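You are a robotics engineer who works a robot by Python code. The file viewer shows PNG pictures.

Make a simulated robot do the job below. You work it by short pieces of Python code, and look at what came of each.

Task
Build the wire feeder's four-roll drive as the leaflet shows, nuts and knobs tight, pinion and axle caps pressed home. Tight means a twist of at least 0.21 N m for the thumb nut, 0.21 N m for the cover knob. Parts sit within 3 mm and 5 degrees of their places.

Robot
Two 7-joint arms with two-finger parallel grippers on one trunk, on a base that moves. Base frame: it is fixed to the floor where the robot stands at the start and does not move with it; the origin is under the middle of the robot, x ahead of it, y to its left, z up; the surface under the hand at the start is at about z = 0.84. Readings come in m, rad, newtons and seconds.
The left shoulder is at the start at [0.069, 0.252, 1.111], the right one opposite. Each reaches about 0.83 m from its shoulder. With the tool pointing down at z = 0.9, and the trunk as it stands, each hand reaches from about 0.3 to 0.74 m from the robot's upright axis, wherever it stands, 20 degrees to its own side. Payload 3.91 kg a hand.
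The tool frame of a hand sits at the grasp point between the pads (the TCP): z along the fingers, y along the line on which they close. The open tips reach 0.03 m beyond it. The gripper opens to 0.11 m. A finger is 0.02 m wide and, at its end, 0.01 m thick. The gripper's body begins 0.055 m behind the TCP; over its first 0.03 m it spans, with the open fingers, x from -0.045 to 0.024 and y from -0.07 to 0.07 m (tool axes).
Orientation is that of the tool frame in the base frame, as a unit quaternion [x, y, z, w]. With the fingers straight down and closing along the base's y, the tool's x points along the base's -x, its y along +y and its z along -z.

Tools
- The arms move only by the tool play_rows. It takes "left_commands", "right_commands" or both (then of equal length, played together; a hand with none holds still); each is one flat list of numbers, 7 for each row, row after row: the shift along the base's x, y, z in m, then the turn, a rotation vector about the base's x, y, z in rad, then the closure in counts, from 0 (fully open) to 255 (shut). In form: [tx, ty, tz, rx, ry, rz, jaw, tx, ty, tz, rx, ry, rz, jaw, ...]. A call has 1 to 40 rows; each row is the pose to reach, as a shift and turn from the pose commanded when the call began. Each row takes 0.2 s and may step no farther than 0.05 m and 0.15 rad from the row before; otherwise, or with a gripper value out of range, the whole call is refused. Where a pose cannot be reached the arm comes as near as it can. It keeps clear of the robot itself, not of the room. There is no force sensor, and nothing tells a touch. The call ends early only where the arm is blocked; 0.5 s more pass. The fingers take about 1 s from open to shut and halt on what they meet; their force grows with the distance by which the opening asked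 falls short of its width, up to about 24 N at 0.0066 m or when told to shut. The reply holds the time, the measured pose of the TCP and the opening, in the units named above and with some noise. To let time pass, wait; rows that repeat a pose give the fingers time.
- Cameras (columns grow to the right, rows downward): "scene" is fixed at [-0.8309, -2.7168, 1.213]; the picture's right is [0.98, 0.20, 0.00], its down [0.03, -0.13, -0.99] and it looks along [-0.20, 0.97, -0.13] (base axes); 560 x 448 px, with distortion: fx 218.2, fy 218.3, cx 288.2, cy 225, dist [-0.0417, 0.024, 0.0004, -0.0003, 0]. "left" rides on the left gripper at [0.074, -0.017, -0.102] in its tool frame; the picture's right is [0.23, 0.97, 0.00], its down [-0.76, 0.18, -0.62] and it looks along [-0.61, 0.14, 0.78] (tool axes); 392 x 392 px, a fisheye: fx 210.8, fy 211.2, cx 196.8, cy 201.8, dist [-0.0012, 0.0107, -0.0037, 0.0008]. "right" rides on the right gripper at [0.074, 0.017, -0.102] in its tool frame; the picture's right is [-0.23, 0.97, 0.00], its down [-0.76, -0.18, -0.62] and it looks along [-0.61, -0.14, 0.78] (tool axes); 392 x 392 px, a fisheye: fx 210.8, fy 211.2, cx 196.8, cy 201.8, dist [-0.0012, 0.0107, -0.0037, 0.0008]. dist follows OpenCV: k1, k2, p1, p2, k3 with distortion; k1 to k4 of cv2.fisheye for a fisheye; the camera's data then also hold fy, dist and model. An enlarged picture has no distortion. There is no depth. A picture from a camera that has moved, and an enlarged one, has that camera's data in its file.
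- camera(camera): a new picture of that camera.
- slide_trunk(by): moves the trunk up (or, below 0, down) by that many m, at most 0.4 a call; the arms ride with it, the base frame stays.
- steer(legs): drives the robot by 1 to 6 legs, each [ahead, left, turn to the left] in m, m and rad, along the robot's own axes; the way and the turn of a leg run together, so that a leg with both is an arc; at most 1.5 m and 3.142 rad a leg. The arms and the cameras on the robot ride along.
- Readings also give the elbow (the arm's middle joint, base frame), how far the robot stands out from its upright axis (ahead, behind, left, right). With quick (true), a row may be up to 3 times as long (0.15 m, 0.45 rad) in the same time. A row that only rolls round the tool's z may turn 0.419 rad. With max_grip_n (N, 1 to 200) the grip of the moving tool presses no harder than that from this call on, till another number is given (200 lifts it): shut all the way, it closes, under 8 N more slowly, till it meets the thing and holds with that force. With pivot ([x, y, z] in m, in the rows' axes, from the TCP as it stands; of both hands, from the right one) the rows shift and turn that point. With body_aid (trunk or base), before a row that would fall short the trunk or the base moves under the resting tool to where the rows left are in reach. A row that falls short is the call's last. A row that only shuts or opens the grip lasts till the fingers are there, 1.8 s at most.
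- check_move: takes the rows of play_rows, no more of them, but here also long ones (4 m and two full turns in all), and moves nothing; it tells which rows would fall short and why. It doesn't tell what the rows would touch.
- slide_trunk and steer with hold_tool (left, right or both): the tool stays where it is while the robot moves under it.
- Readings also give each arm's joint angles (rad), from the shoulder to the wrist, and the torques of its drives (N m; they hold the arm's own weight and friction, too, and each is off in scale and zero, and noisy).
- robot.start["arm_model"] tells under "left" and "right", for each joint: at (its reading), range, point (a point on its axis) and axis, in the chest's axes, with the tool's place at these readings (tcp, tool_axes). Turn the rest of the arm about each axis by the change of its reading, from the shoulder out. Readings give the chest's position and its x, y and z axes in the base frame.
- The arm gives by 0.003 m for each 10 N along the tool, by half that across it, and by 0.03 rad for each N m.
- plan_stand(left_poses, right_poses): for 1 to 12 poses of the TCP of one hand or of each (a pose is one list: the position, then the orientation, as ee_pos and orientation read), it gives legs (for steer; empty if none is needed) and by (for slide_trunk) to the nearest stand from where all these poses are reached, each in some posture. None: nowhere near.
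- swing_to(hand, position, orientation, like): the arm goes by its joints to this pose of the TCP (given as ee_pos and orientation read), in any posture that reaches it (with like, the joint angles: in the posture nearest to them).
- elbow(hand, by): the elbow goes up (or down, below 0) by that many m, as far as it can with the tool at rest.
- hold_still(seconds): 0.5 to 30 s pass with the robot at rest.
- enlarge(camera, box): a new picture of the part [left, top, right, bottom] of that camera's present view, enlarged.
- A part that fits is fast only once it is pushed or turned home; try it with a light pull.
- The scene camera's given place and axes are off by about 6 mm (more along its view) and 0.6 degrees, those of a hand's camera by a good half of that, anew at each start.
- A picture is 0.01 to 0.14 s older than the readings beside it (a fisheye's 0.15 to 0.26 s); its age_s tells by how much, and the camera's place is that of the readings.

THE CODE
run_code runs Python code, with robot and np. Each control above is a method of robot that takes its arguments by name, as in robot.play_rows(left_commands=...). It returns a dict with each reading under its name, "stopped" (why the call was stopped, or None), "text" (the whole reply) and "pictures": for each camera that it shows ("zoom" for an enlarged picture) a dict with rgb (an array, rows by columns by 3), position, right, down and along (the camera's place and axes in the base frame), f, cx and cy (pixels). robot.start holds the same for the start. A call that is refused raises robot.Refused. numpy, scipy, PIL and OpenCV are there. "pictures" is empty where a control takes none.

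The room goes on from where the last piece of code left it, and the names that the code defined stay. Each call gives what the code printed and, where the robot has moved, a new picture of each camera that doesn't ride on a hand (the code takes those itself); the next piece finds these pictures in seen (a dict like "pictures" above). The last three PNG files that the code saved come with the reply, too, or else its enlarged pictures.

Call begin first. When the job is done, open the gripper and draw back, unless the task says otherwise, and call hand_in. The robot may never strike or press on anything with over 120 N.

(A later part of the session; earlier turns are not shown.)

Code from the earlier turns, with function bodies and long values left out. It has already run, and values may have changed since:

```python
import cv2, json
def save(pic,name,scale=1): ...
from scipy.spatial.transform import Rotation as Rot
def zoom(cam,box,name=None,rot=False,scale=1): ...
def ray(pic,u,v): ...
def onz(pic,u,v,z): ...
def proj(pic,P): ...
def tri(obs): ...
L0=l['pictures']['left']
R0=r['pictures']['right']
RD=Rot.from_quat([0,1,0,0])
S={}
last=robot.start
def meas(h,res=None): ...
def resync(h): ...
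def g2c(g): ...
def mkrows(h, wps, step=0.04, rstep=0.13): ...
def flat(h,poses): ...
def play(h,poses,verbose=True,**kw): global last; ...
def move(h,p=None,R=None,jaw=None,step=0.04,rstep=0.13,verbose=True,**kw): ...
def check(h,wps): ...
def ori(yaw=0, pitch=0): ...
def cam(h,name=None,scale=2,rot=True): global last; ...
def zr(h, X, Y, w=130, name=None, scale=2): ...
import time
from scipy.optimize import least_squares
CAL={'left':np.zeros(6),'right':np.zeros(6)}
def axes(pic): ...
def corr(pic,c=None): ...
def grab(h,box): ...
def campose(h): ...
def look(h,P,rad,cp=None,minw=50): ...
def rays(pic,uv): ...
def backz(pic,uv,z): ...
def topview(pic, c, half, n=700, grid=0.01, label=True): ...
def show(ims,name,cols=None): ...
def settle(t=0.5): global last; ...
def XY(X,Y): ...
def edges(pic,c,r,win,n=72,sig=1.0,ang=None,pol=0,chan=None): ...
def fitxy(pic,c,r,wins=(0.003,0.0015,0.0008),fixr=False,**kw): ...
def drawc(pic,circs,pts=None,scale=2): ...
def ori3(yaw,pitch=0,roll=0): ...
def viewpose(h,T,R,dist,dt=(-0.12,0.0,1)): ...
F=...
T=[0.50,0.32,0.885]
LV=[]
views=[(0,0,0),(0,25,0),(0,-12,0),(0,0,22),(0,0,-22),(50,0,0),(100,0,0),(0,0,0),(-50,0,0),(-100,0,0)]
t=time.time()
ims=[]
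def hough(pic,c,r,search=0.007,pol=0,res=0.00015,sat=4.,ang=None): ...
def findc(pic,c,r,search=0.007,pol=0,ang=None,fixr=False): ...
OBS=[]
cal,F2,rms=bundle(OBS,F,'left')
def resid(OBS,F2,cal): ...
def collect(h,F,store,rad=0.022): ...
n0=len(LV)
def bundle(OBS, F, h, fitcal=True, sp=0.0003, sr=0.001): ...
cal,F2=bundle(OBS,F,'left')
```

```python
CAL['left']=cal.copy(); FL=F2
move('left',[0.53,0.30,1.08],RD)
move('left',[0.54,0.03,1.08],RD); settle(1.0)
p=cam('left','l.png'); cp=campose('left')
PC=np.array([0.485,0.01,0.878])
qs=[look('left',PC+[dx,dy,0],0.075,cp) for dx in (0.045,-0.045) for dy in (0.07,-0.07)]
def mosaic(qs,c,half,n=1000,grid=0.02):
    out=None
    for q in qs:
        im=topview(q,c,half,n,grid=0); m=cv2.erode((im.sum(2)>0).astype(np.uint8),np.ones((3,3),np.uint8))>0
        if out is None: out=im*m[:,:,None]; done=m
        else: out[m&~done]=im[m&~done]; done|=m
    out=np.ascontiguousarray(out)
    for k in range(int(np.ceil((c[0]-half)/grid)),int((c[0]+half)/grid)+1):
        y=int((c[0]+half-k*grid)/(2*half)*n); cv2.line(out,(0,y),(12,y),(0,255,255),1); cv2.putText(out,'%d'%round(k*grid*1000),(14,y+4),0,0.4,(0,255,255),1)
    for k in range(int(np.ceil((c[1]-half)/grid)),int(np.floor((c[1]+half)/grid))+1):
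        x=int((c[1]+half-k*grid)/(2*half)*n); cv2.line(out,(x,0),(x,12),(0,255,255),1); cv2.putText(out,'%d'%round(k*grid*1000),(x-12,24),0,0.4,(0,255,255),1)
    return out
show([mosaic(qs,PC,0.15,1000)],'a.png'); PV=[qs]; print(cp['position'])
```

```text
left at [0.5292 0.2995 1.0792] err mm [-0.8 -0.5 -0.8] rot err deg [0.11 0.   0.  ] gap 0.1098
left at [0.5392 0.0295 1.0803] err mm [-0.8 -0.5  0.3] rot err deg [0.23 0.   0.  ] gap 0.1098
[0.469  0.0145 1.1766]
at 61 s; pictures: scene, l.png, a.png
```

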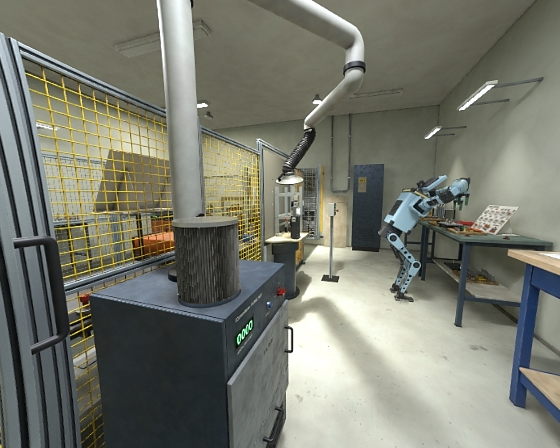

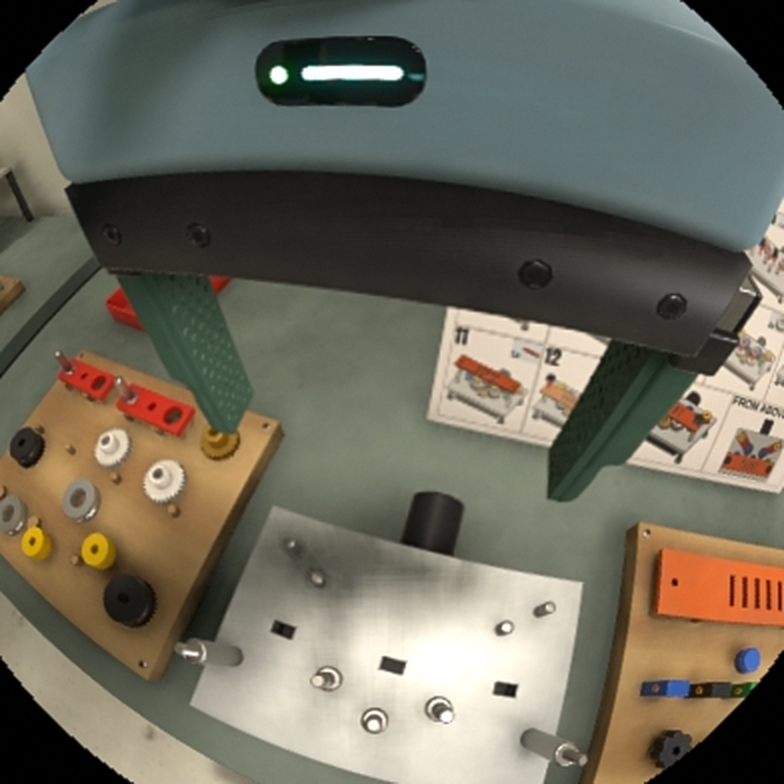

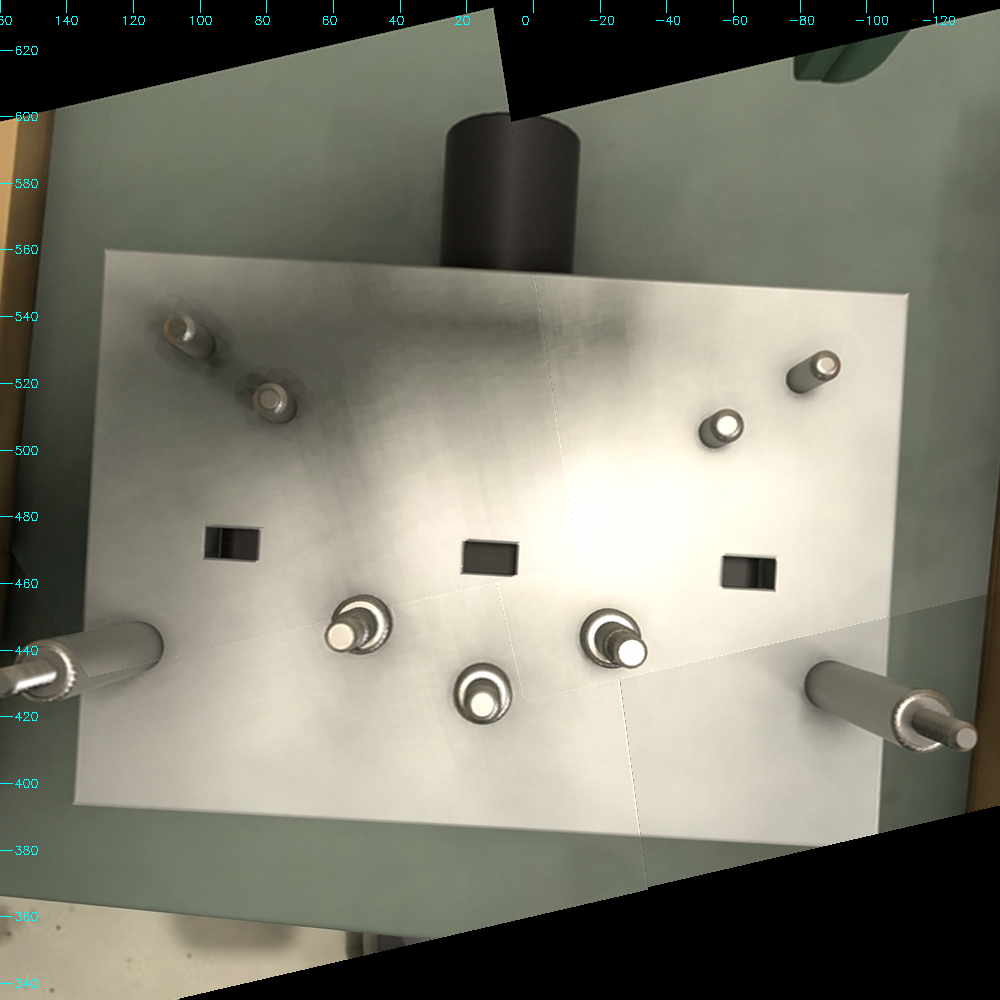

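```python
FP=dict(outL=[np.array([0.532,0.0995,0.899]),0.0028],midL=[np.array([0.5135,0.076,0.893]),0.0035],midR=[np.array([0.5055,-0.055,0.893]),0.0035],outR=[np.array([0.5215,-0.080,0.899]),0.0028],
 studL=[np.array([0.4485,0.051,0.923]),0.0033],studR=[np.array([0.444,-0.023,0.923]),0.0033],shaft=[np.array([0.427,0.015,0.901]),0.0035],
 postL=[np.array([0.4405,0.119,0.951]),0.0028],postR=[np.array([0.4295,-0.089,0.951]),0.0028],
 slotL=[np.array([0.472,0.0903,0.878]),0],slotM=[np.array([0.4675,0.0128,0.878]),0],slotR=[np.array([0.463,-0.0648,0.878]),0])
PVW=[]
for P,v in [([0.57,0.09,1.02],(0,0,0)),([0.56,-0.03,1.02],(0,0,0)),([0.48,-0.03,1.02],(0,0,0)),([0.48,0.09,1.02],(0,0,0)),([0.43,0.03,1.02],(0,25,0))]:
    move('left',P,ori3(*v)); collect('left',FP,PVW,0.02)
ims=[]
for d in PVW:
    for k in FP: ims.append(topview(d[k],FP[k][0],0.014,150,grid=0) if k in d else np.zeros((150,150,3),np.uint8))
show(ims,'a.png',12)
```

```text
left at [0.5671 0.0909 1.0203] err mm [-2.9  0.9  0.3] rot err deg [0. 0. 0.] gap 0.1098
left at [ 0.5578 -0.0304  1.0195] err mm [-2.2 -0.4 -0.5] rot err deg [0.11 0.   0.  ] gap 0.1098
left at [ 0.4788 -0.029   1.0189] err mm [-1.2  1.  -1.1] rot err deg [ 0.11 -0.23  0.23] gap 0.1098
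left at [0.4791 0.088  1.0182] err mm [-0.9 -2.  -1.8] rot err deg [ 0.11 -0.11  0.11] gap 0.1098
left at [0.4281 0.0288 1.0199] err mm [-1.9 -1.2 -0.1] rot err deg [-0.36 -0.41  0.04] gap 0.1098
at 72 s; pictures: scene, a.png
```

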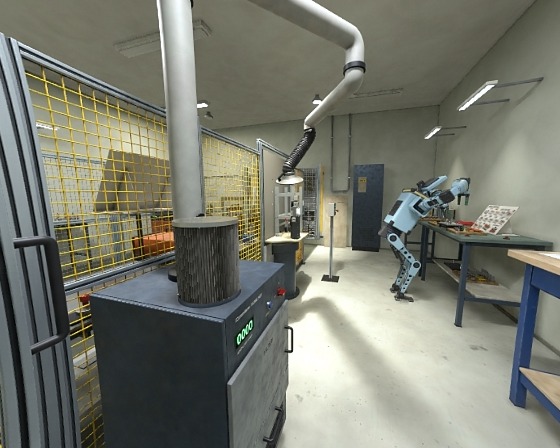

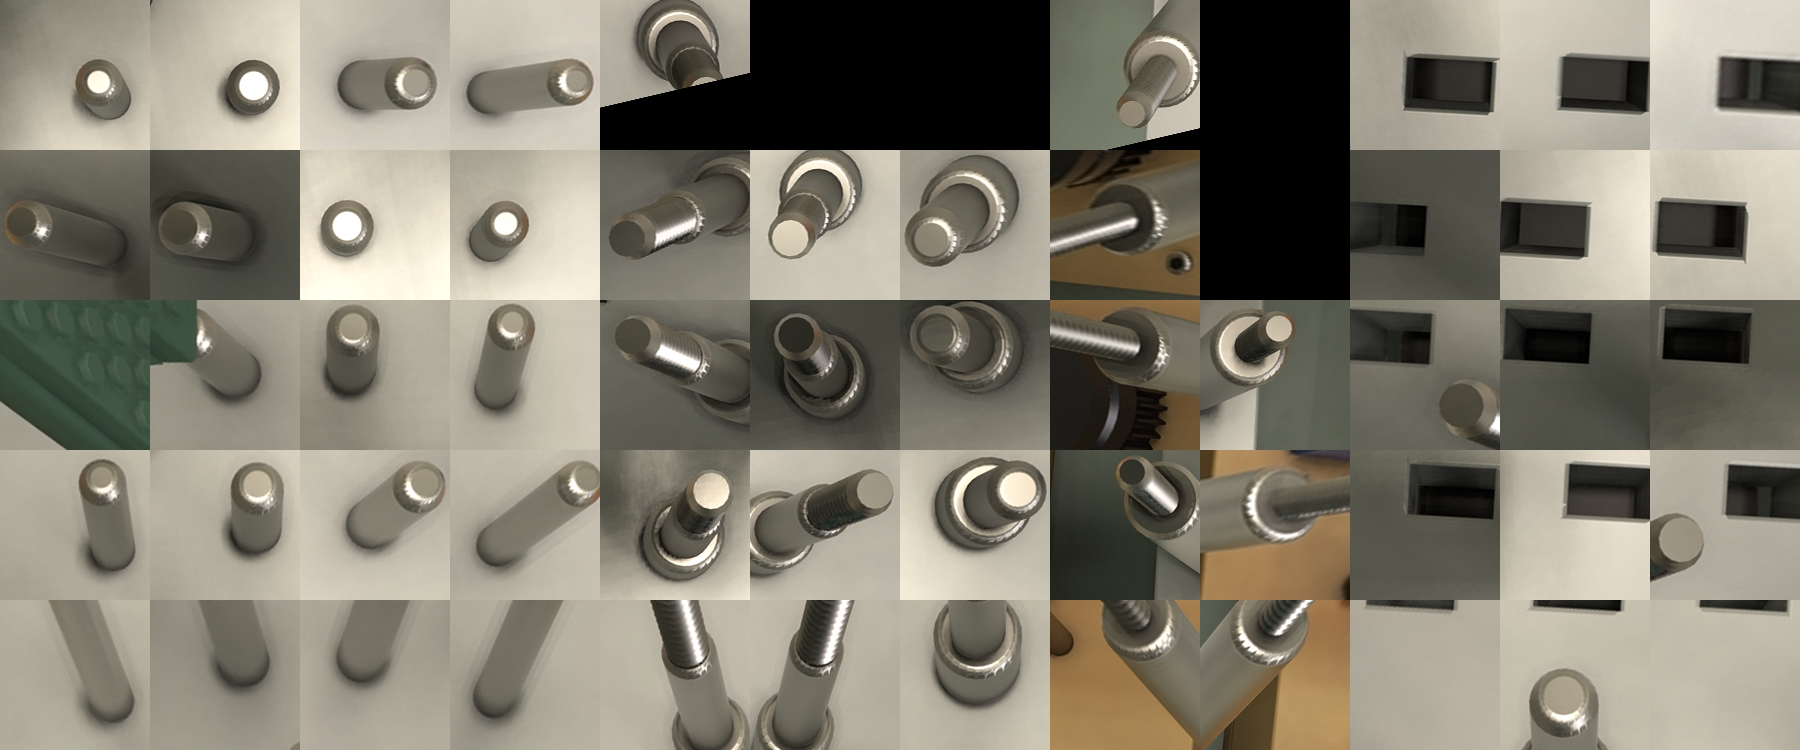

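```python
man={0:dict(outL=(98,81),midL=(102,86),midR=(114,82),outR=(125,81),postL=(81,112),slotL=(102,84)),
1:dict(outL=(25,69),midL=(29,76),midR=(46,76),outR=(55,73),studL=(28,88),studR=(40,89),shaft=(31,90),slotR=(53,79),slotM=(45,80)),
2:dict(midR=(53,26),outR=(63,24),studL=(32,34),studR=(43,34),shaft=(34,28),postR=(79,28),slotR=(56,35),slotM=(47,35)),
3:dict(outL=(100,23),midL=(108,32),midR=(123,31),outR=(131,27),studL=(110,43),studR=(125,41),shaft=(118,43),postL=(83,21),slotL=(103,39),slotM=(110,40))}
for k in FP:
    ob=[]
    for i,m in man.items():
        if k in m:
            c=FP[k][0]; P=c+[-(m[k][1]-75)*0.028/150,-(m[k][0]-75)*0.028/150,0]; ob.append((PVW[i][k],*proj(PVW[i][k],P)))
    if len(ob)>1:
        P,e=tri(ob); print(k,P,np.round(np.array(e)*1000,1)); FP[k][0]=P
    else: FP[k][0]=onz(*ob[0],FP['postL'][0][2]); print(k,FP[k][0])
ims=[]
for d in PVW:
    for k in FP: ims.append(topview(d[k],FP[k][0],0.012,150,grid=0) if k in d else np.zeros((150,150,3),np.uint8))
show(ims,'a.png',12)
```

```text
outL [0.5281 0.0927 0.9213] [0.6 0.6 0.3]
midL [0.5103 0.0708 0.9159] [0.5 0.7 0.8]
midR [ 0.5038 -0.0499  0.9149] [0.8 0.5 0.9 0.9]
outR [ 0.5186 -0.0739  0.9204] [0.7 0.6 0.9 0.5]
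studL [0.4505 0.0477 0.9441] [0.6 0.7 1.1]
studR [ 0.4465 -0.0203  0.9449] [0.6 0.5 1. ]
shaft [0.4316 0.0147 0.9261] [0.4 1.2 1.5]
postL [0.4439 0.1106 0.977 ] [0.3 0.3]
postR [ 0.4339 -0.0829  0.977 ]
slotL [0.4727 0.0841 0.8982] [0.2 0.2]
slotM [0.4686 0.0123 0.8997] [0.2 0.5 0.6]
slotR [ 0.4649 -0.0596  0.9004] [0.2 0.2]
at 72 s; pictures: a.png
```

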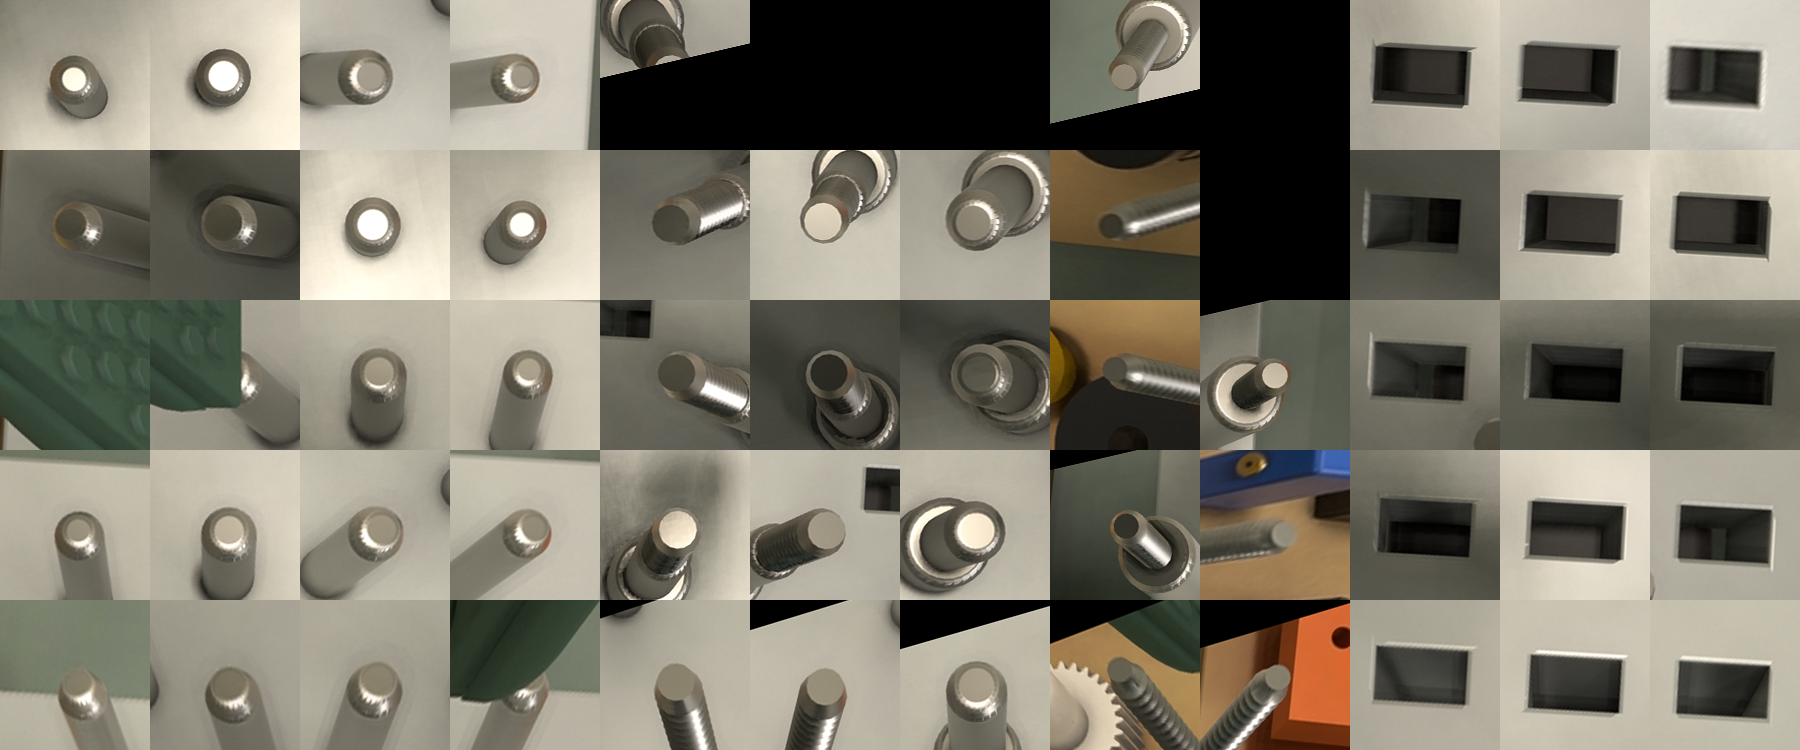

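```python
for k,r_ in dict(outL=0.002,outR=0.002,midL=0.0025,midR=0.0025,studL=0.003,studR=0.003,shaft=0.0027,postL=0.002,postR=0.002).items(): FP[k][1]=r_
for P,v in [([0.50,0.03,1.04],(0,0,0)),([0.52,0.12,1.04],(0,0,0)),([0.51,-0.07,1.04],(0,0,0)),([0.46,0.03,1.04],(0,12,0))]:
    move('left',P,ori3(*v)); collect('left',FP,PVW,0.016)
OP=[]; ims=[]
for i,d in enumerate(PVW):
    s=''
    for k in list(FP)[:9]:
        f=findc(d[k],FP[k][0],FP[k][1],0.002) if k in d else None
        good=f is not None and f['n']>48 and f['rms']<0.09 and abs(f['r']-FP[k][1])<0.0003
        if good: OP.append((i,k,d[k],f['e'][:,:2]))
        s+=' %s:%s'%(k,None if f is None else '%d/%.2f/%.2f'%(f['n'],f['r']*1000,f['rms']))
        im=topview(d[k],FP[k][0],0.007,140,grid=0) if k in d else np.zeros((140,140,3),np.uint8)
        if good: cv2.circle(im,tuple(np.round((69.5-(f['c']-FP[k][0])[[1,0]]/0.014*140)*16).astype(int).tolist()),int(f['r']/0.014*140*16),(0,255,0),1,cv2.LINE_AA,4)
        ims.append(im)
    print(i,s)
show(ims,'a.png',9)
_,FP2=bundle(OP,FP,'left',fitcal=False,sp=0.0005)
for k in FP2: print(k,FP2[k][0]*1000,FP2[k][1]*1000)
```

```text
left at [0.4982 0.0301 1.0398] err mm [-1.8  0.1 -0.2] rot err deg [-0.23  0.34 -0.11] gap 0.1098
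left at [0.5202 0.119  1.0406] err mm [ 0.2 -1.   0.6] rot err deg [-0.46  0.11  0.23] gap 0.1098
left at [ 0.5098 -0.0703  1.0397] err mm [-0.2 -0.3 -0.3] rot err deg [-0.23  0.23  0.23] gap 0.1098
left at [0.4586 0.0283 1.0416] err mm [-1.4 -1.7  1.6] rot err deg [-0.35 -0.06  0.08] gap 0.1098
0  outL:72/1.88/0.03 midL:72/2.40/0.02 midR:58/2.75/0.11 outR:46/2.38/0.13 studL:14/2.97/0.02 studR:None shaft:None postL:71/1.99/0.03 postR:None
1  outL:67/2.46/0.06 midL:66/2.96/0.05 midR:72/2.45/0.02 outR:72/1.93/0.04 studL:67/2.98/0.06 studR:72/2.97/0.03 shaft:62/2.77/0.06 postL:55/1.95/0.13 postR:None
2  outL:32/2.27/0.11 midL:29/2.77/0.13 midR:59/2.39/0.08 outR:63/2.21/0.11 studL:70/2.96/0.04 studR:72/2.95/0.02 shaft:59/3.12/0.12 postL:62/2.04/0.09 postR:72/2.02/0.02
3  outL:70/1.77/0.06 midL:58/2.61/0.11 midR:57/3.38/0.11 outR:45/2.27/0.10 studL:72/2.98/0.02 studR:60/3.02/0.08 shaft:70/2.90/0.07 postL:72/1.99/0.02 postR:63/1.96/0.12
4  outL:51/2.28/0.10 midL:53/2.74/0.09 midR:45/2.73/0.09 outR:48/1.80/0.12 studL:63/2.97/0.06 studR:64/2.94/0.05 shaft:71/2.76/0.07 postL:67/2.00/0.09 postR:61/2.02/0.08
5  outL:46/2.11/0.12 midL:65/2.27/0.07 midR:58/2.62/0.09 outR:54/2.25/0.10 studL:61/2.96/0.05 studR:72/2.98/0.02 shaft:72/2.88/0.02 postL:67/1.97/0.05 postR:72/1.98/0.05
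6  outL:70/1.91/0.04 midL:64/2.38/0.04 midR:53/2.73/0.11 outR:52/2.87/0.12 studL:72/2.98/0.03 studR:60/3.03/0.09 shaft:55/3.52/0.10 postL:72/2.01/0.02 postR:None
7  outL:55/2.25/0.10 midL:57/2.75/0.11 midR:68/2.96/0.05 outR:44/2.49/0.08 studL:69/2.94/0.06 studR:62/2.96/0.05 shaft:68/3.38/0.06 postL:61/2.05/0.10 postR:72/2.02/0.02
8  outL:41/2.38/0.13 midL:48/2.89/0.13 midR:53/2.84/0.11 outR:47/2.28/0.10 studL:56/3.04/0.06 studR:54/3.06/0.08 shaft:72/3.47/0.04 postL:54/2.01/0.07 postR:65/1.99/0.06
cal sd [4. 4. 4. 8. 8. 8.] rms 0.08035623061278205
view errs [[ 0.09  0.08 -0.86  0.75 -1.    0.33]
 [-0.03 -0.85 -0.45 -0.85  0.23 -0.34]
 [ 0.88 -0.9  -0.02 -0.26 -0.21  1.64]
 [ 0.52  0.16  0.72  0.66  0.22 -0.28]
 [ 0.09  0.53  0.37  0.55  1.55 -0.03]
 [-1.38  0.55 -0.22  0.85  0.75 -0.73]
 [ 0.23  0.    0.13 -2.15 -0.52 -0.23]
 [ 0.3   0.63  0.67 -0.19 -0.29  1.3 ]
 [-0.71 -0.31 -0.12  1.33 -0.06 -1.21]]
midL [509.6166  70.7966 915.7994] 2.431939642929328
midR [503.0899 -49.6985 914.6254] 2.4365261486051337
outL [526.8262  92.7201 921.9145] 1.850523559926124
outR [ 489.2308  -47.0205 1116.3169] 1.6460073737085897e-05
postL [443.5001 110.4194 978.752 ] 1.9679902162731662
postR [432.5284 -81.5308 978.6218] 1.9834676200515236
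shaft [431.0429  14.9685 925.314 ] 2.846740120008849
studL [449.9546  47.9677 944.0933] 2.9719088759355468
studR [446.0735 -20.0827 944.0362] 2.9906156392598953
at 81 s; pictures: scene, a.png
```

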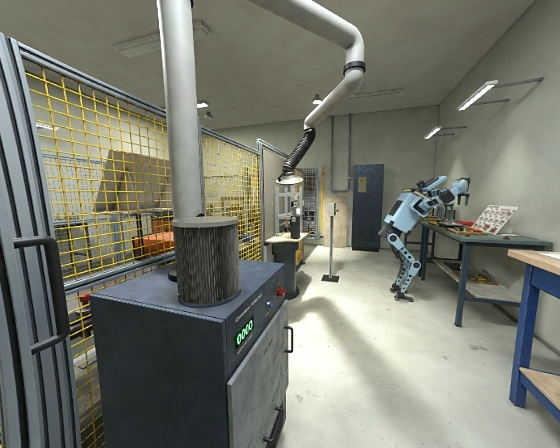

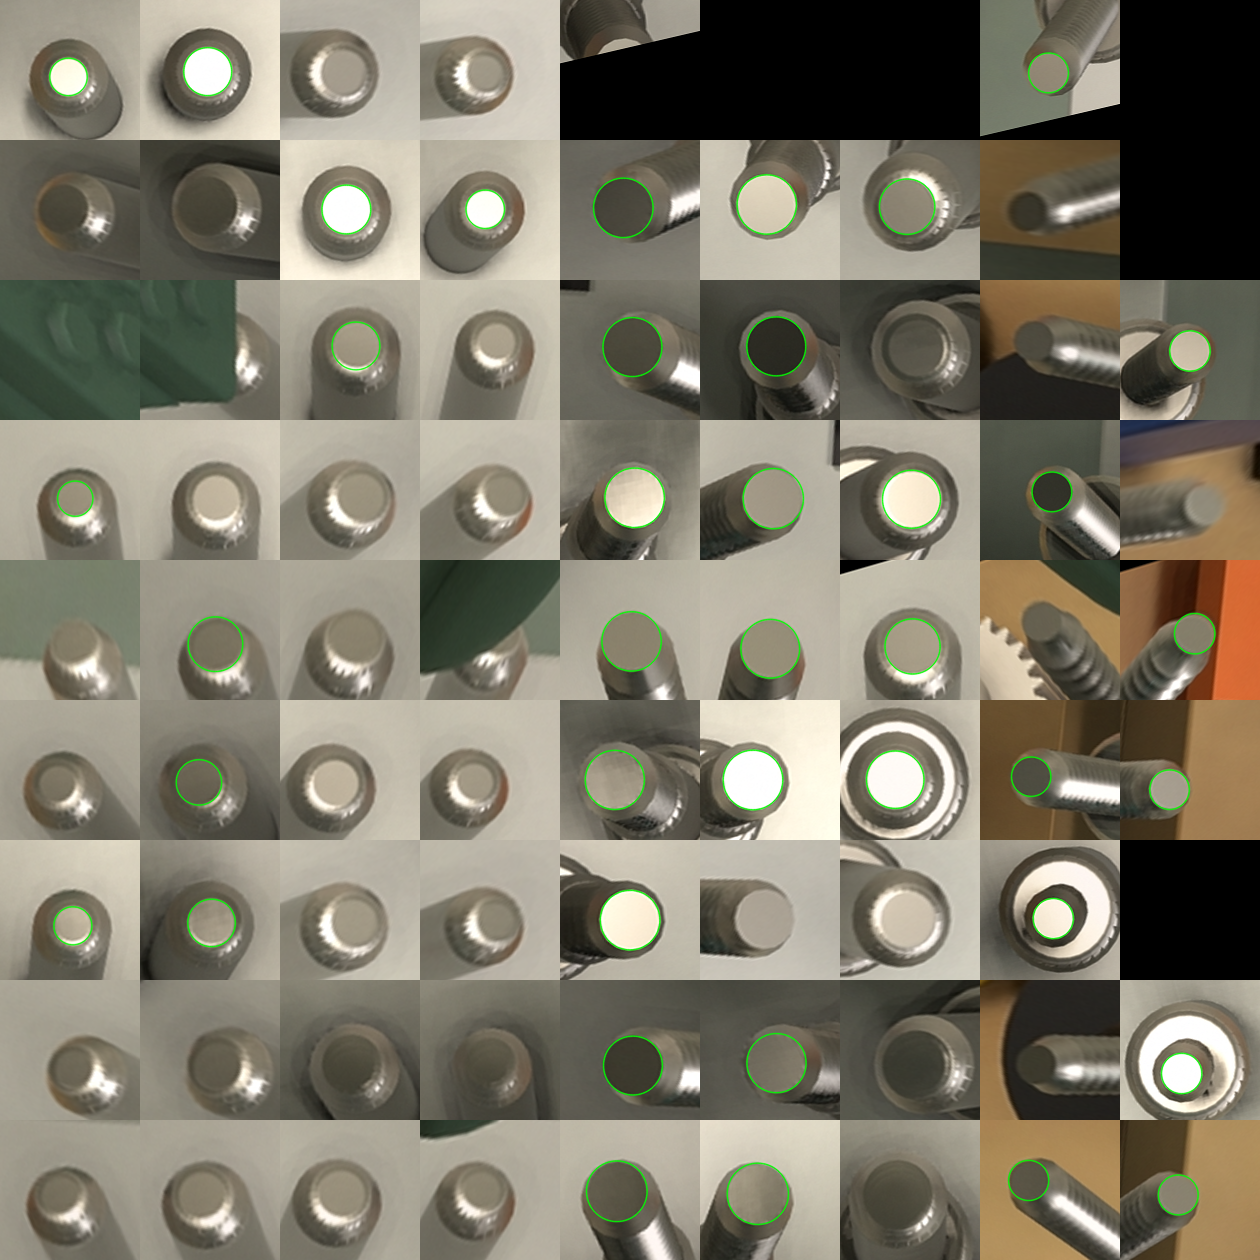

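```python
YAW=-3.27; E1=np.array([np.cos(np.radians(YAW)),np.sin(np.radians(YAW)),0]); E2=np.array([-E1[1],E1[0],0]); O=np.array([0.44801,0.01394,0])
def PL(a,b,z): return O+(a*E1+b*E2+np.array([0,0,z]))/1000
def toPL(P): d=(np.array(P)-O)*1000; return np.array([d@E1,d@E2,d[2]])
M=dict(studL=(PL(0,34.08,944.05),0.00298),studR=(PL(0,-34.08,944.05),0.00298),postL=(PL(-10,96.13,978.7),0.00198),postR=(PL(-10,-96.13,978.7),0.00198),shaft=(PL(-17,0,925.3),0.00285),
 midL=(PL(58.4,60.33,915.3),0.0024),midR=(PL(58.4,-60.33,915.3),0.0024),outL=(PL(74.6,83.3,921.3),0.0019),outR=(PL(74.6,-83.3,921.3),0.0019))
# exact nominal mount from logged data
def mount_from(h):
    settle(0.5); q=campose(h)['raw']; pm,Rm=meas(h)
    return Rm.inv().apply(q['position']-pm), Rm.inv().as_matrix()@axes(q)
move('left',[0.52,0.30,1.05],RD)
print(mount_from('left'))
for h,pic in (('left',L0),('right',R0)):
    pm,Rm=meas(h,robot.start); print(h,Rm.inv().apply(pic['position']-pm),(Rm.inv().as_matrix()@axes(pic)).T)
```

```text
left at [0.5185 0.2993 1.0497] err mm [-1.5 -0.7 -0.3] rot err deg [-0.11 -0.11 -0.34] gap 0.1098
(array([ 0.0743, -0.0161, -0.1004]), array([[ 0.2282, -0.7623, -0.6056],
       [ 0.9736,  0.1781,  0.1427],
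       [-0.001 , -0.6222,  0.7828]]))
left [ 0.0748 -0.0151 -0.1002] [[ 0.2271  0.9739  0.0011]
 [-0.7623  0.1785 -0.6221]
 [-0.6061  0.1405  0.7829]]
right [ 0.0729  0.0172 -0.1033] [[-0.2297  0.9733 -0.0019]
 [-0.7609 -0.1808 -0.6232]
 [-0.6069 -0.1417  0.7821]]
at 83 s; pictures: scene, 382_zoom.png
```

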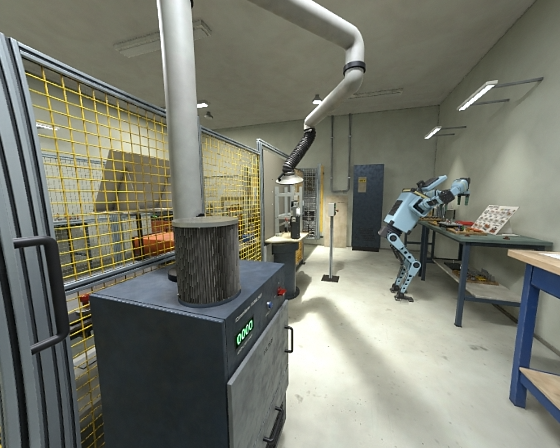

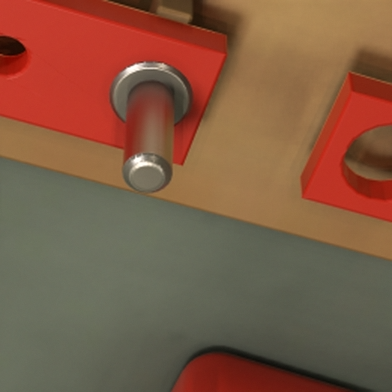

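```python
rd=np.array([[0.5442,0.3363,1.0313],[0.4772,0.3365,1.0365],[0.5732,0.3356,1.0188],[0.5433,0.28,1.0274],[0.5453,0.3918,1.0138],[0.5144,0.3634,1.0316],[0.4753,0.3601,1.0314],[0.5436,0.3371,1.0312],[0.5413,0.2968,1.0321],[0.5088,0.2727,1.0293],[0.4793,0.2694,0.999],[0.4803,0.388,0.9995],[0.5898,0.3695,0.9994],[0.5906,0.268,0.9988],[0.5282,0.3281,1.1392],[0.5203,0.3298,0.98]])
cmdp=[viewpose('left',T,ori3(*v),0.25) for v in views]+[np.array(x) for x in ([0.48,0.27,1.00],[0.48,0.39,1.00],[0.59,0.37,1.0],[0.59,0.27,1.0],[0.53,0.33,1.14],[0.52,0.33,0.98])]
cmdR=[ori3(*v) for v in views]+[RD]*6
MR={'left':RD.inv().as_matrix()@axes(L0),'right':meas('right',robot.start)[1].inv().as_matrix()@axes(R0)}
def pnp(obs,Fm,sp=0.002,sr=0.004):
    # obs: list of (k,pic,edges); returns world correction (t, rotvec about camera position)
    o=obs[0][1]['position']
    def fun(x):
        out=[]; Rm=Rot.from_rotvec(x[3:]).as_matrix()
        for k,q,e in obs:
            c,r=Fm[k]; D=rays(q,e)@Rm.T; o2=o+x[:3]; P=o2+D*((c[2]-o2[2])/D[:,2])[:,None]
            out.append((np.hypot(P[:,0]-c[0],P[:,1]-c[1])-r)/0.0003)
        return np.concatenate(out+[x[:3]/sp,x[3:]/sr])
    return least_squares(fun,np.zeros(6),x_scale=1e-3,loss='soft_l1').x
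for i,d in enumerate(LV):
    q=list(d.values())[0]['raw']; Rt=axes(q)@MR['left'].T
    rel=Rt.T@(q['position']-rd[i])
    ob=[(k,corr(qq),e) for j,k,qq,e in OBS if j==i]; x=pnp(ob,FL)
    qc=ob[0][1]; Rt2=Rot.from_rotvec(x[3:]).as_matrix()@Rt
    tcp_raw=q['position']-Rt@np.array([0.0745,-0.016,-0.1003])
    off=Rt.T@(qc['position']-tcp_raw); tcp_true=qc['position']+x[:3]-Rt2@off
    print(i,'rel',np.round(rel*1000,1),'cam-read',np.round((tcp_raw-rd[i])*1000,1),'true-cam',np.round((tcp_true-tcp_raw)*1000,1),'true-read',np.round((tcp_true-rd[i])*1000,1),'true-cmd',np.round((tcp_true-cmdp[i])*1000,1),'rot',np.round(x[3:]*1000,1))
```

```text
0 rel [  74.1  -17.  -100.7] cam-read [ 0.4 -1.   0.4] true-cam [-0.3  1.1 -0. ] true-read [0.  0.1 0.4] true-cmd [ 0.  -0.6  0.5] rot [ 0.5  0.5 -0.3]
1 rel [  73.9  -15.2 -100.8] cam-read [0.3 0.8 0.7] true-cam [ 0.3 -0.8 -0.3] true-read [ 0.7 -0.   0.4] true-cmd [-0.4 -0.5  0.7] rot [ 0.3 -0.4 -1.9]
2 rel [  73.2  -15.3 -100. ] cam-read [ 1.2  0.7 -0.5] true-cam [0.  0.1 0. ] true-read [ 1.3  0.8 -0.5] true-cmd [ 0.8 -0.6 -0.5] rot [-0.7  1.   1.1]
3 rel [ 73.7 -15.9 -99.8] cam-read [ 0.8  0.2 -0.4] true-cam [-0.1 -0.4 -0.1] true-read [ 0.7 -0.1 -0.5] true-cmd [-0.2 -1.1 -0.1] rot [-1.   1.1 -0.4]
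4 rel [  74.3  -16.6 -101. ] cam-read [ 0.2 -0.3  0.9] true-cam [-0.7 -0.4 -0.4] true-read [-0.5 -0.6  0.5] true-cmd [0.6 0.6 0.1] rot [-1.   1.1  0.3]
5 rel [  73.2  -17.3 -100.4] cam-read [1.8 0.2 0.1] true-cam [-0.5  0.6 -0.4] true-read [ 1.3  0.8 -0.2] true-cmd [ 0.3 -0.6  0.2] rot [ 1.7 -0.3  1.6]
6 rel [  73.4  -17.2 -100.6] cam-read [1.  1.3 0.3] true-cam [-0.3  0.3 -0.1] true-read [0.6 1.6 0.2] true-cmd [0.4 1.1 0.4] rot [-0.4  1.4 -1.8]
7 rel [  73.8  -17.7 -101.6] cam-read [ 0.7 -1.7  1.3] true-cam [ 0.2  0.8 -0.6] true-read [ 0.9 -1.   0.6] true-cmd [ 0.3 -0.9  0.6] rot [ 0.6 -1.6  1.1]
8 rel [ 72.8 -16.2 -99.7] cam-read [ 0.9 -1.4 -0.6] true-cam [-0.1  0.3 -0.1] true-read [ 0.8 -1.1 -0.7] true-cmd [ 0.7 -1.3  0.2] rot [2.1 0.2 0.8]
9 rel [  73.6  -17.2 -101.5] cam-read [-1.3 -0.7  1.2] true-cam [0.6 0.5 0.8] true-read [-0.7 -0.2  2. ] true-cmd [-0.9 -1.   0.1] rot [-1.2 -0.3  0.4]
10 rel [  73.8  -17.3 -101.3] cam-read [ 0.7 -1.3  1. ] true-cam [-0.   0.6 -0.1] true-read [ 0.7 -0.6  0.9] true-cmd [-0.  -1.2 -0.1] rot [-0.7 -0.6 -0.2]
11 rel [ 74.8 -16.5 -99.9] cam-read [-0.3 -0.5 -0.5] true-cam [0.3 0.5 0.8] true-read [ 0.  -0.   0.3] true-cmd [ 0.3 -2.  -0.2] rot [-1.  -0.6  0. ]
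12 rel [  74.   -15.5 -100.2] cam-read [ 0.5  0.5 -0.1] true-cam [-0.  -0.3  0.2] true-read [0.5 0.3 0.1] true-cmd [ 0.3 -0.2 -0.5] rot [-0.7 -0.1 -0.1]
13 rel [  75.   -13.2 -100.3] cam-read [-0.5  2.8  0. ] true-cam [ 0.7 -1.4  0.4] true-read [0.2 1.5 0.4] true-cmd [ 0.8 -0.5 -0.8] rot [ 0.3  1.6 -0.2]
14 rel [  73.9  -14.1 -101.7] cam-read [0.6 1.9 1.4] true-cam [ 0.6 -1.  -0.8] true-read [1.2 0.9 0.6] true-cmd [-0.6 -1.  -0.2] rot [ 0.2 -1.2 -0.5]
15 rel [ 73.7 -15.6 -99.7] cam-read [ 0.8  0.4 -0.6] true-cam [-0.6 -0.7  0.4] true-read [ 0.2 -0.2 -0.2] true-cmd [ 0.5 -0.4 -0.2] rot [-0.2 -1.4 -0. ]
at 83 s; pictures: none, as the robot has not moved
```

```python
MT={'left':np.array([0.0739,-0.0163,-0.1006]),'right':np.array([0.074,0.017,-0.102])}
def toolpose(pic):
    raw=pic['raw']; h=raw['hand']; Rt=axes(raw)@MR[h].T
    return np.array(raw['position'])-Rt@MT[h],Rt
def totool(pic):
    # same picture, camera expressed in the tool frame
    raw=pic['raw']; h=raw['hand']; q=dict(pic); Mx=MR[h]@Rot.from_rotvec(CAL[h][3:]).as_matrix()
    q['position']=MT[h]+MR[h]@CAL[h][:3]; q['right'],q['down'],q['along']=Mx.T
    return q
def lookt(h,Pt,rad):
    cp=totool(campose(h)); return look(h,Pt,rad,cp)
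def jaw(h,g,n=1,**kw):
    j=g2c(g); return play(h,[(S[h]['p'],S[h]['R'],j)]*n,**kw)
FG=[]; ims=[]
for g in (0.07,0.03,0.0):
    jaw('left',g,2); settle(); gg=last['left_finger_gap']
    for sgn in (-1,1):
        q=totool(lookt('left',[0.003,sgn*(gg/2+0.002),0.022],0.022)); FG.append((gg,sgn,q))
        im=cv2.resize(q['rgb'].astype(np.uint8),None,fx=1.5,fy=1.5,interpolation=cv2.INTER_CUBIC)
        im=np.clip(255*(im/255.)**0.6,0,255).astype(np.uint8)
        for x in (-0.01,0,0.01):
            for zz_ in (0.03,0.02,0.01,0):
                u,v=(proj(q,[x,sgn*gg/2,zz_])+0.5)*1.5-0.5; cv2.circle(im,(int(round(u)),int(round(v))),2,(255,0,0) if zz_==0.03 else (255,255,0),-1)
        ims.append(im)
show([ims[i] for i in (0,2,4,1,3,5)],'a.png',3)
```

```text
left at [0.5185 0.2988 1.05  ] err mm [-1.5 -1.2  0. ] rot err deg [0.   0.11 0.11] gap 0.07
left at [0.5185 0.2989 1.05  ] err mm [-1.5 -1.1  0. ] rot err deg [0.   0.11 0.11] gap 0.03
left at [0.5185 0.2989 1.05  ] err mm [-1.5 -1.1  0. ] rot err deg [0.   0.11 0.11] gap 0.0
at 87 s; pictures: scene, a.png
```

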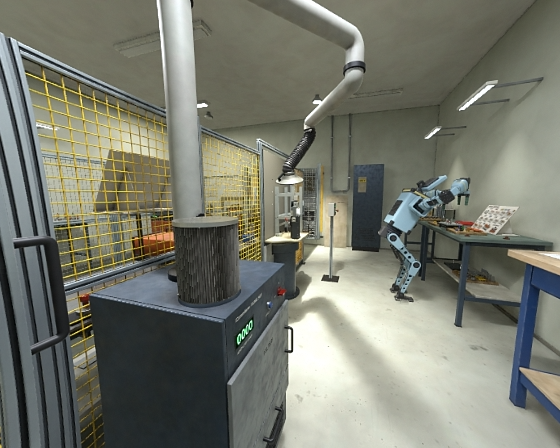

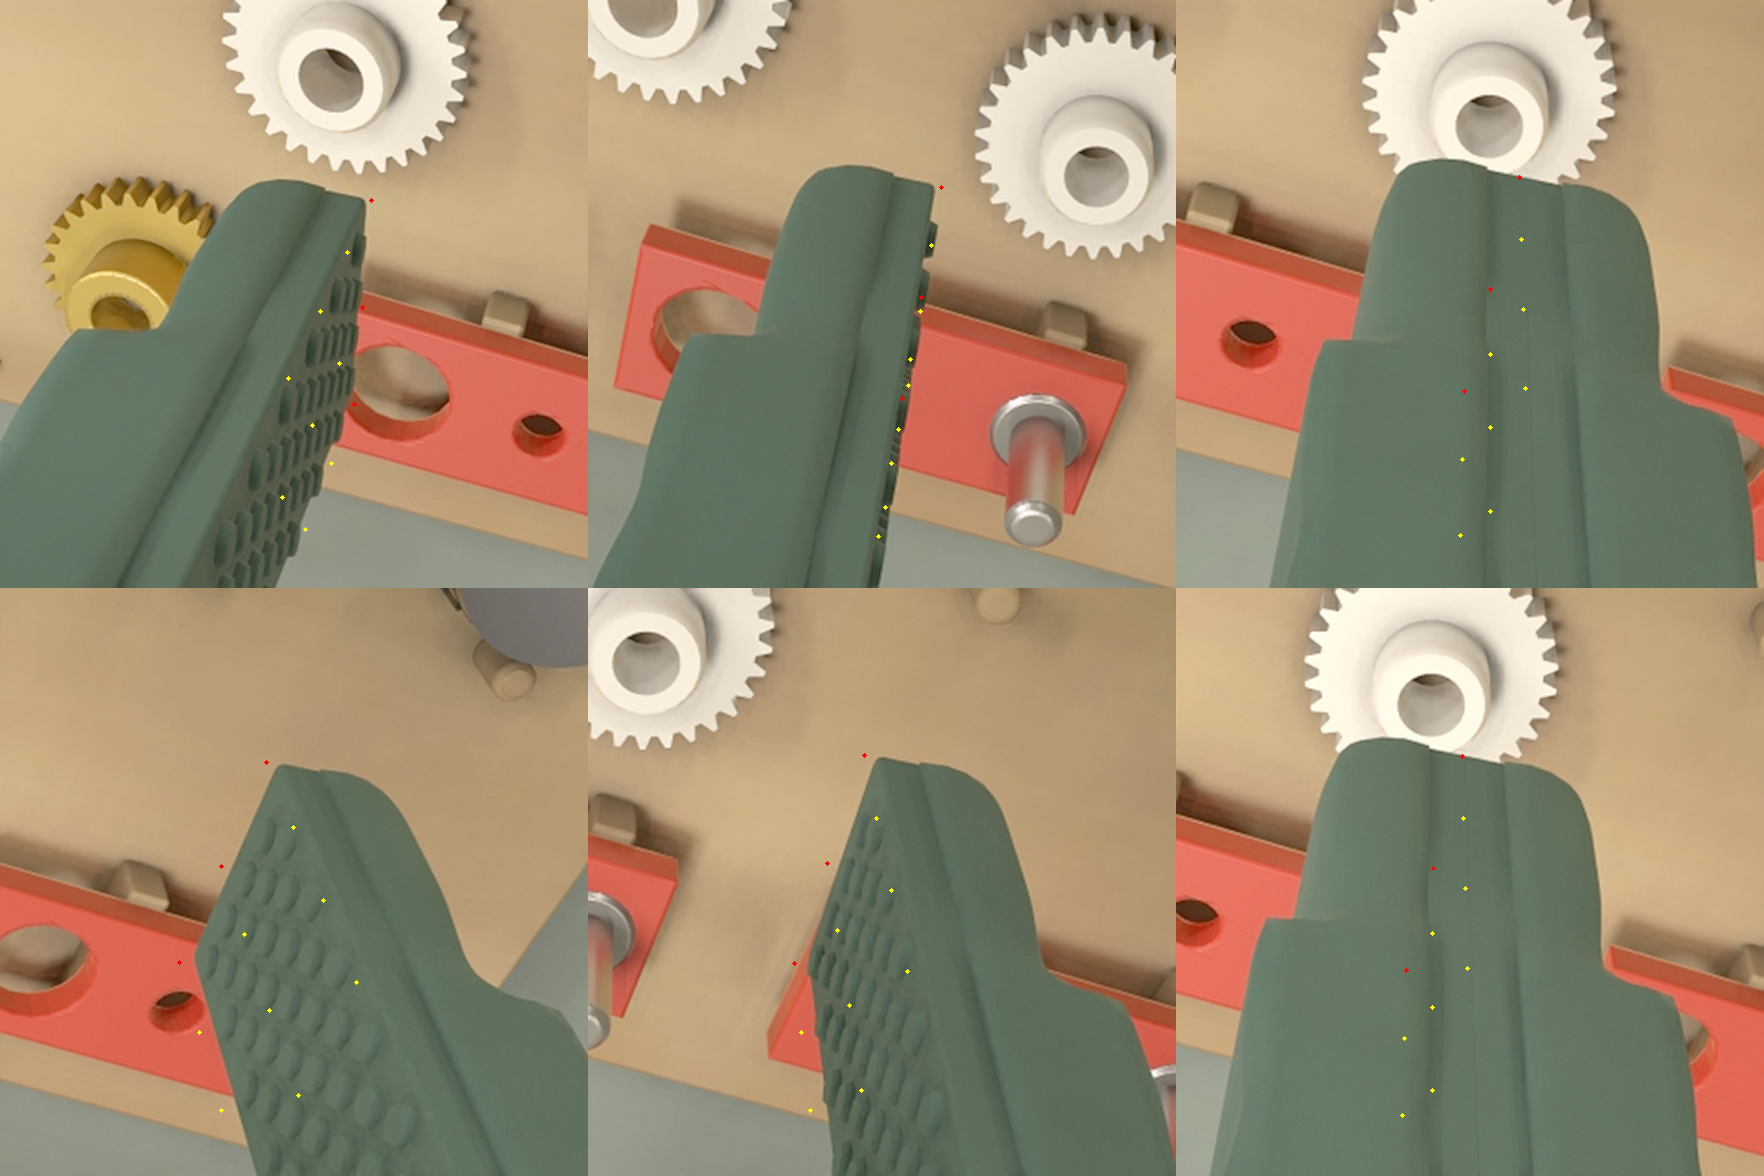

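```python
jaw('left',0.11,1)
FA=dict(a1h=[np.array([0.612,0.2505,0.884]),0.0098],a1m=[np.array([0.6135,0.2788,0.884]),0.0048],a1ax=[np.array([0.616,0.311,0.911]),0.003],
        a2h=[np.array([0.622,0.365,0.884]),0.0098],a2m=[np.array([0.6235,0.393,0.884]),0.0048],a2ax=[np.array([0.626,0.425,0.911]),0.003],
        pin=[np.array([0.605,0.195,0.885]),0.005],pr2=[np.array([0.447,0.213,0.8835]),0.00535],g1=FL['g1'],g2=FL['g2'],y1=FL['y1'],ring1=FL['ring1'])
AV=[]
for P,v in [([0.56,0.24,1.01],(0,0,0)),([0.66,0.25,1.01],(0,0,0)),([0.66,0.39,1.01],(0,0,0)),([0.58,0.39,1.01],(0,0,0))]:
    move('left',P,ori3(*v)); collect('left',FA,AV,0.026)
ims=[]
for d in AV:
    for k in list(FA)[:8]: ims.append(topview(d[k],FA[k][0],0.022,220,grid=0) if k in d else np.zeros((220,220,3),np.uint8))
show(ims,'a.png',8)
```

```text
left at [0.5185 0.2989 1.05  ] err mm [-1.5 -1.1  0. ] rot err deg [0.   0.11 0.11] gap 0.1097
left at [0.5585 0.2408 1.0096] err mm [-1.5  0.8 -0.4] rot err deg [0.   0.11 0.11] gap 0.1097
left at [0.6614 0.2494 1.0096] err mm [ 1.4 -0.6 -0.4] rot err deg [0.   0.34 0.11] gap 0.1097
left at [0.6587 0.3899 1.0103] err mm [-1.3 -0.1  0.3] rot err deg [-0.23 -0.11  0.11] gap 0.1097
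left at [0.5809 0.3892 1.0103] err mm [ 0.9 -0.8  0.3] rot err deg [ 0.11 -0.11  0.  ] gap 0.1097
at 97 s; pictures: scene, a.png
```

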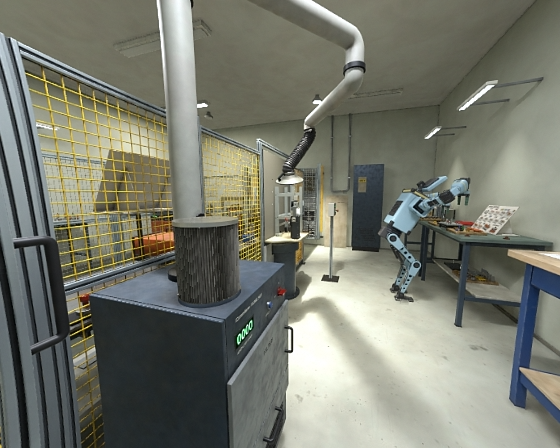

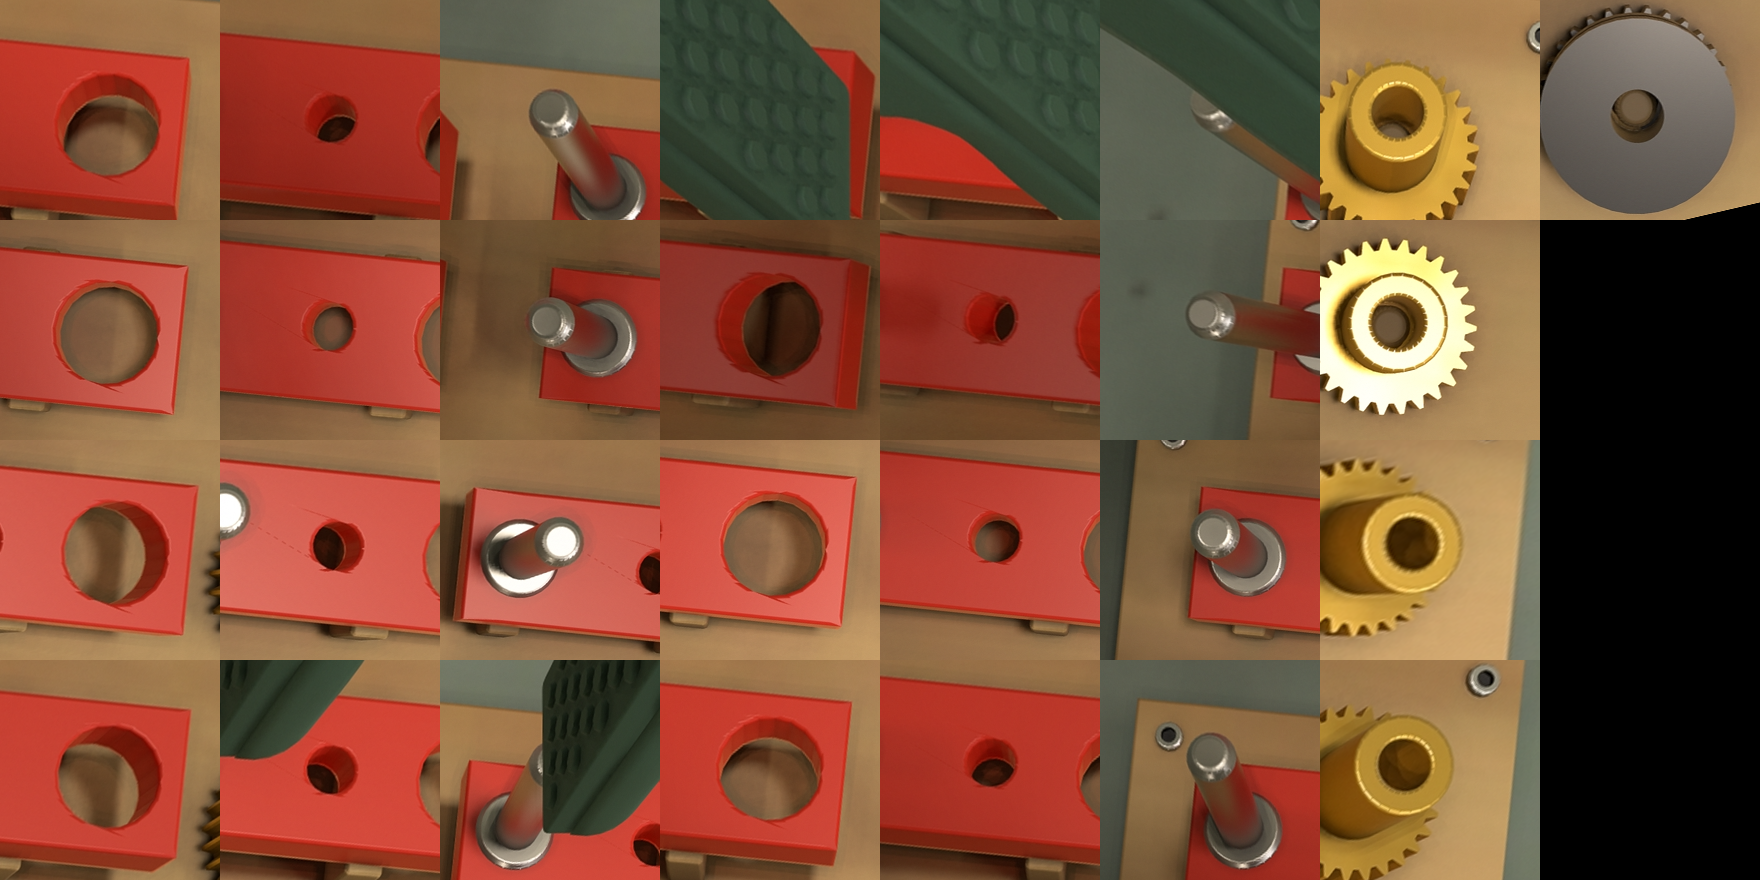

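```python
def sideview(pic,c,half,n=600,u=None):
    # ortho picture on the vertical plane through c that faces the camera (or along u)
    c=np.array(c,float); d=c-pic['position']; d[2]=0; d/=np.linalg.norm(d)
    if u is None: u=np.array([d[1],-d[0],0])
    s=(np.arange(n)+0.5)/n*2*half-half
    Z,U=np.meshgrid(-s,s,indexing='ij'); P=c+U.ravel()[:,None]*u+Z.ravel()[:,None]*np.array([0,0,1.])
    uv=proj(pic,P)
    im=cv2.remap(np.ascontiguousarray(pic['rgb']).astype(np.uint8),uv[:,0].reshape(n,n).astype(np.float32),uv[:,1].reshape(n,n).astype(np.float32),cv2.INTER_CUBIC)
    im=np.clip(255*(im/255.)**0.75,0,255).astype(np.uint8)
    for k in range(int(np.ceil((c[2]-half)/0.005)),int((c[2]+half)/0.005)+1):
        y=int((c[2]+half-k*0.005)/(2*half)*n); cv2.line(im,(0,y),(14,y),(0,255,255),1); cv2.line(im,(n-14,y),(n,y),(0,255,255),1); cv2.putText(im,'%d'%(k*5),(16,y+4),0,0.4,(0,255,255),1)
        for x in range(50,n-20,12): im[min(y,n-1),x]=(0,255,255)
    for k in range(-int(half/0.005),int(half/0.005)+1):
        x=int((k*0.005+half)/(2*half)*n); cv2.line(im,(x,0),(x,10),(0,255,255),1); cv2.putText(im,'%d'%(k*5),(x-8,22),0,0.35,(0,255,255),1)
    return im
R=ori3(0,50,0); P=np.array([0.45,0.30,0.99])
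print(check('left',[(P,R,0)]))
move('left',P,R); settle(1.0); cp=campose('left'); print(cp['position'])
ims=[]; SV={}
for k,c in dict(y1=FL['y1'][0],ring1=FL['ring1'][0],g2=FL['g2'][0],pr2=np.array([0.445,0.2155,0.8835]),pin=np.array([0.6045,0.2015,0.885]),a1m=FA['a1m'][0]).items():
    c=np.array([c[0],c[1],0.875]); q=look('left',c,0.032,cp); SV[k]=q; ims.append(sideview(q,c,0.03,560))
show(ims,'a.png',3); cam('left','l.png');
```

```text
left hand would fall short: row 3 (row 3: joint 4 at its end (1 is at the shoulder); short by 0.011 m and 0.052 rad; the last pose is in reach with the trunk moved by 0.05 m; with body_aid the robot looks for a place from which the rows are in reach)
left at [0.4587 0.3037 0.9907] err mm [8.7 3.7 0.7] rot err deg [-0.1   3.33  0.21] gap 0.1097
[0.3404 0.2879 1.0051]
at 100 s; pictures: scene, a.png, l.png
```

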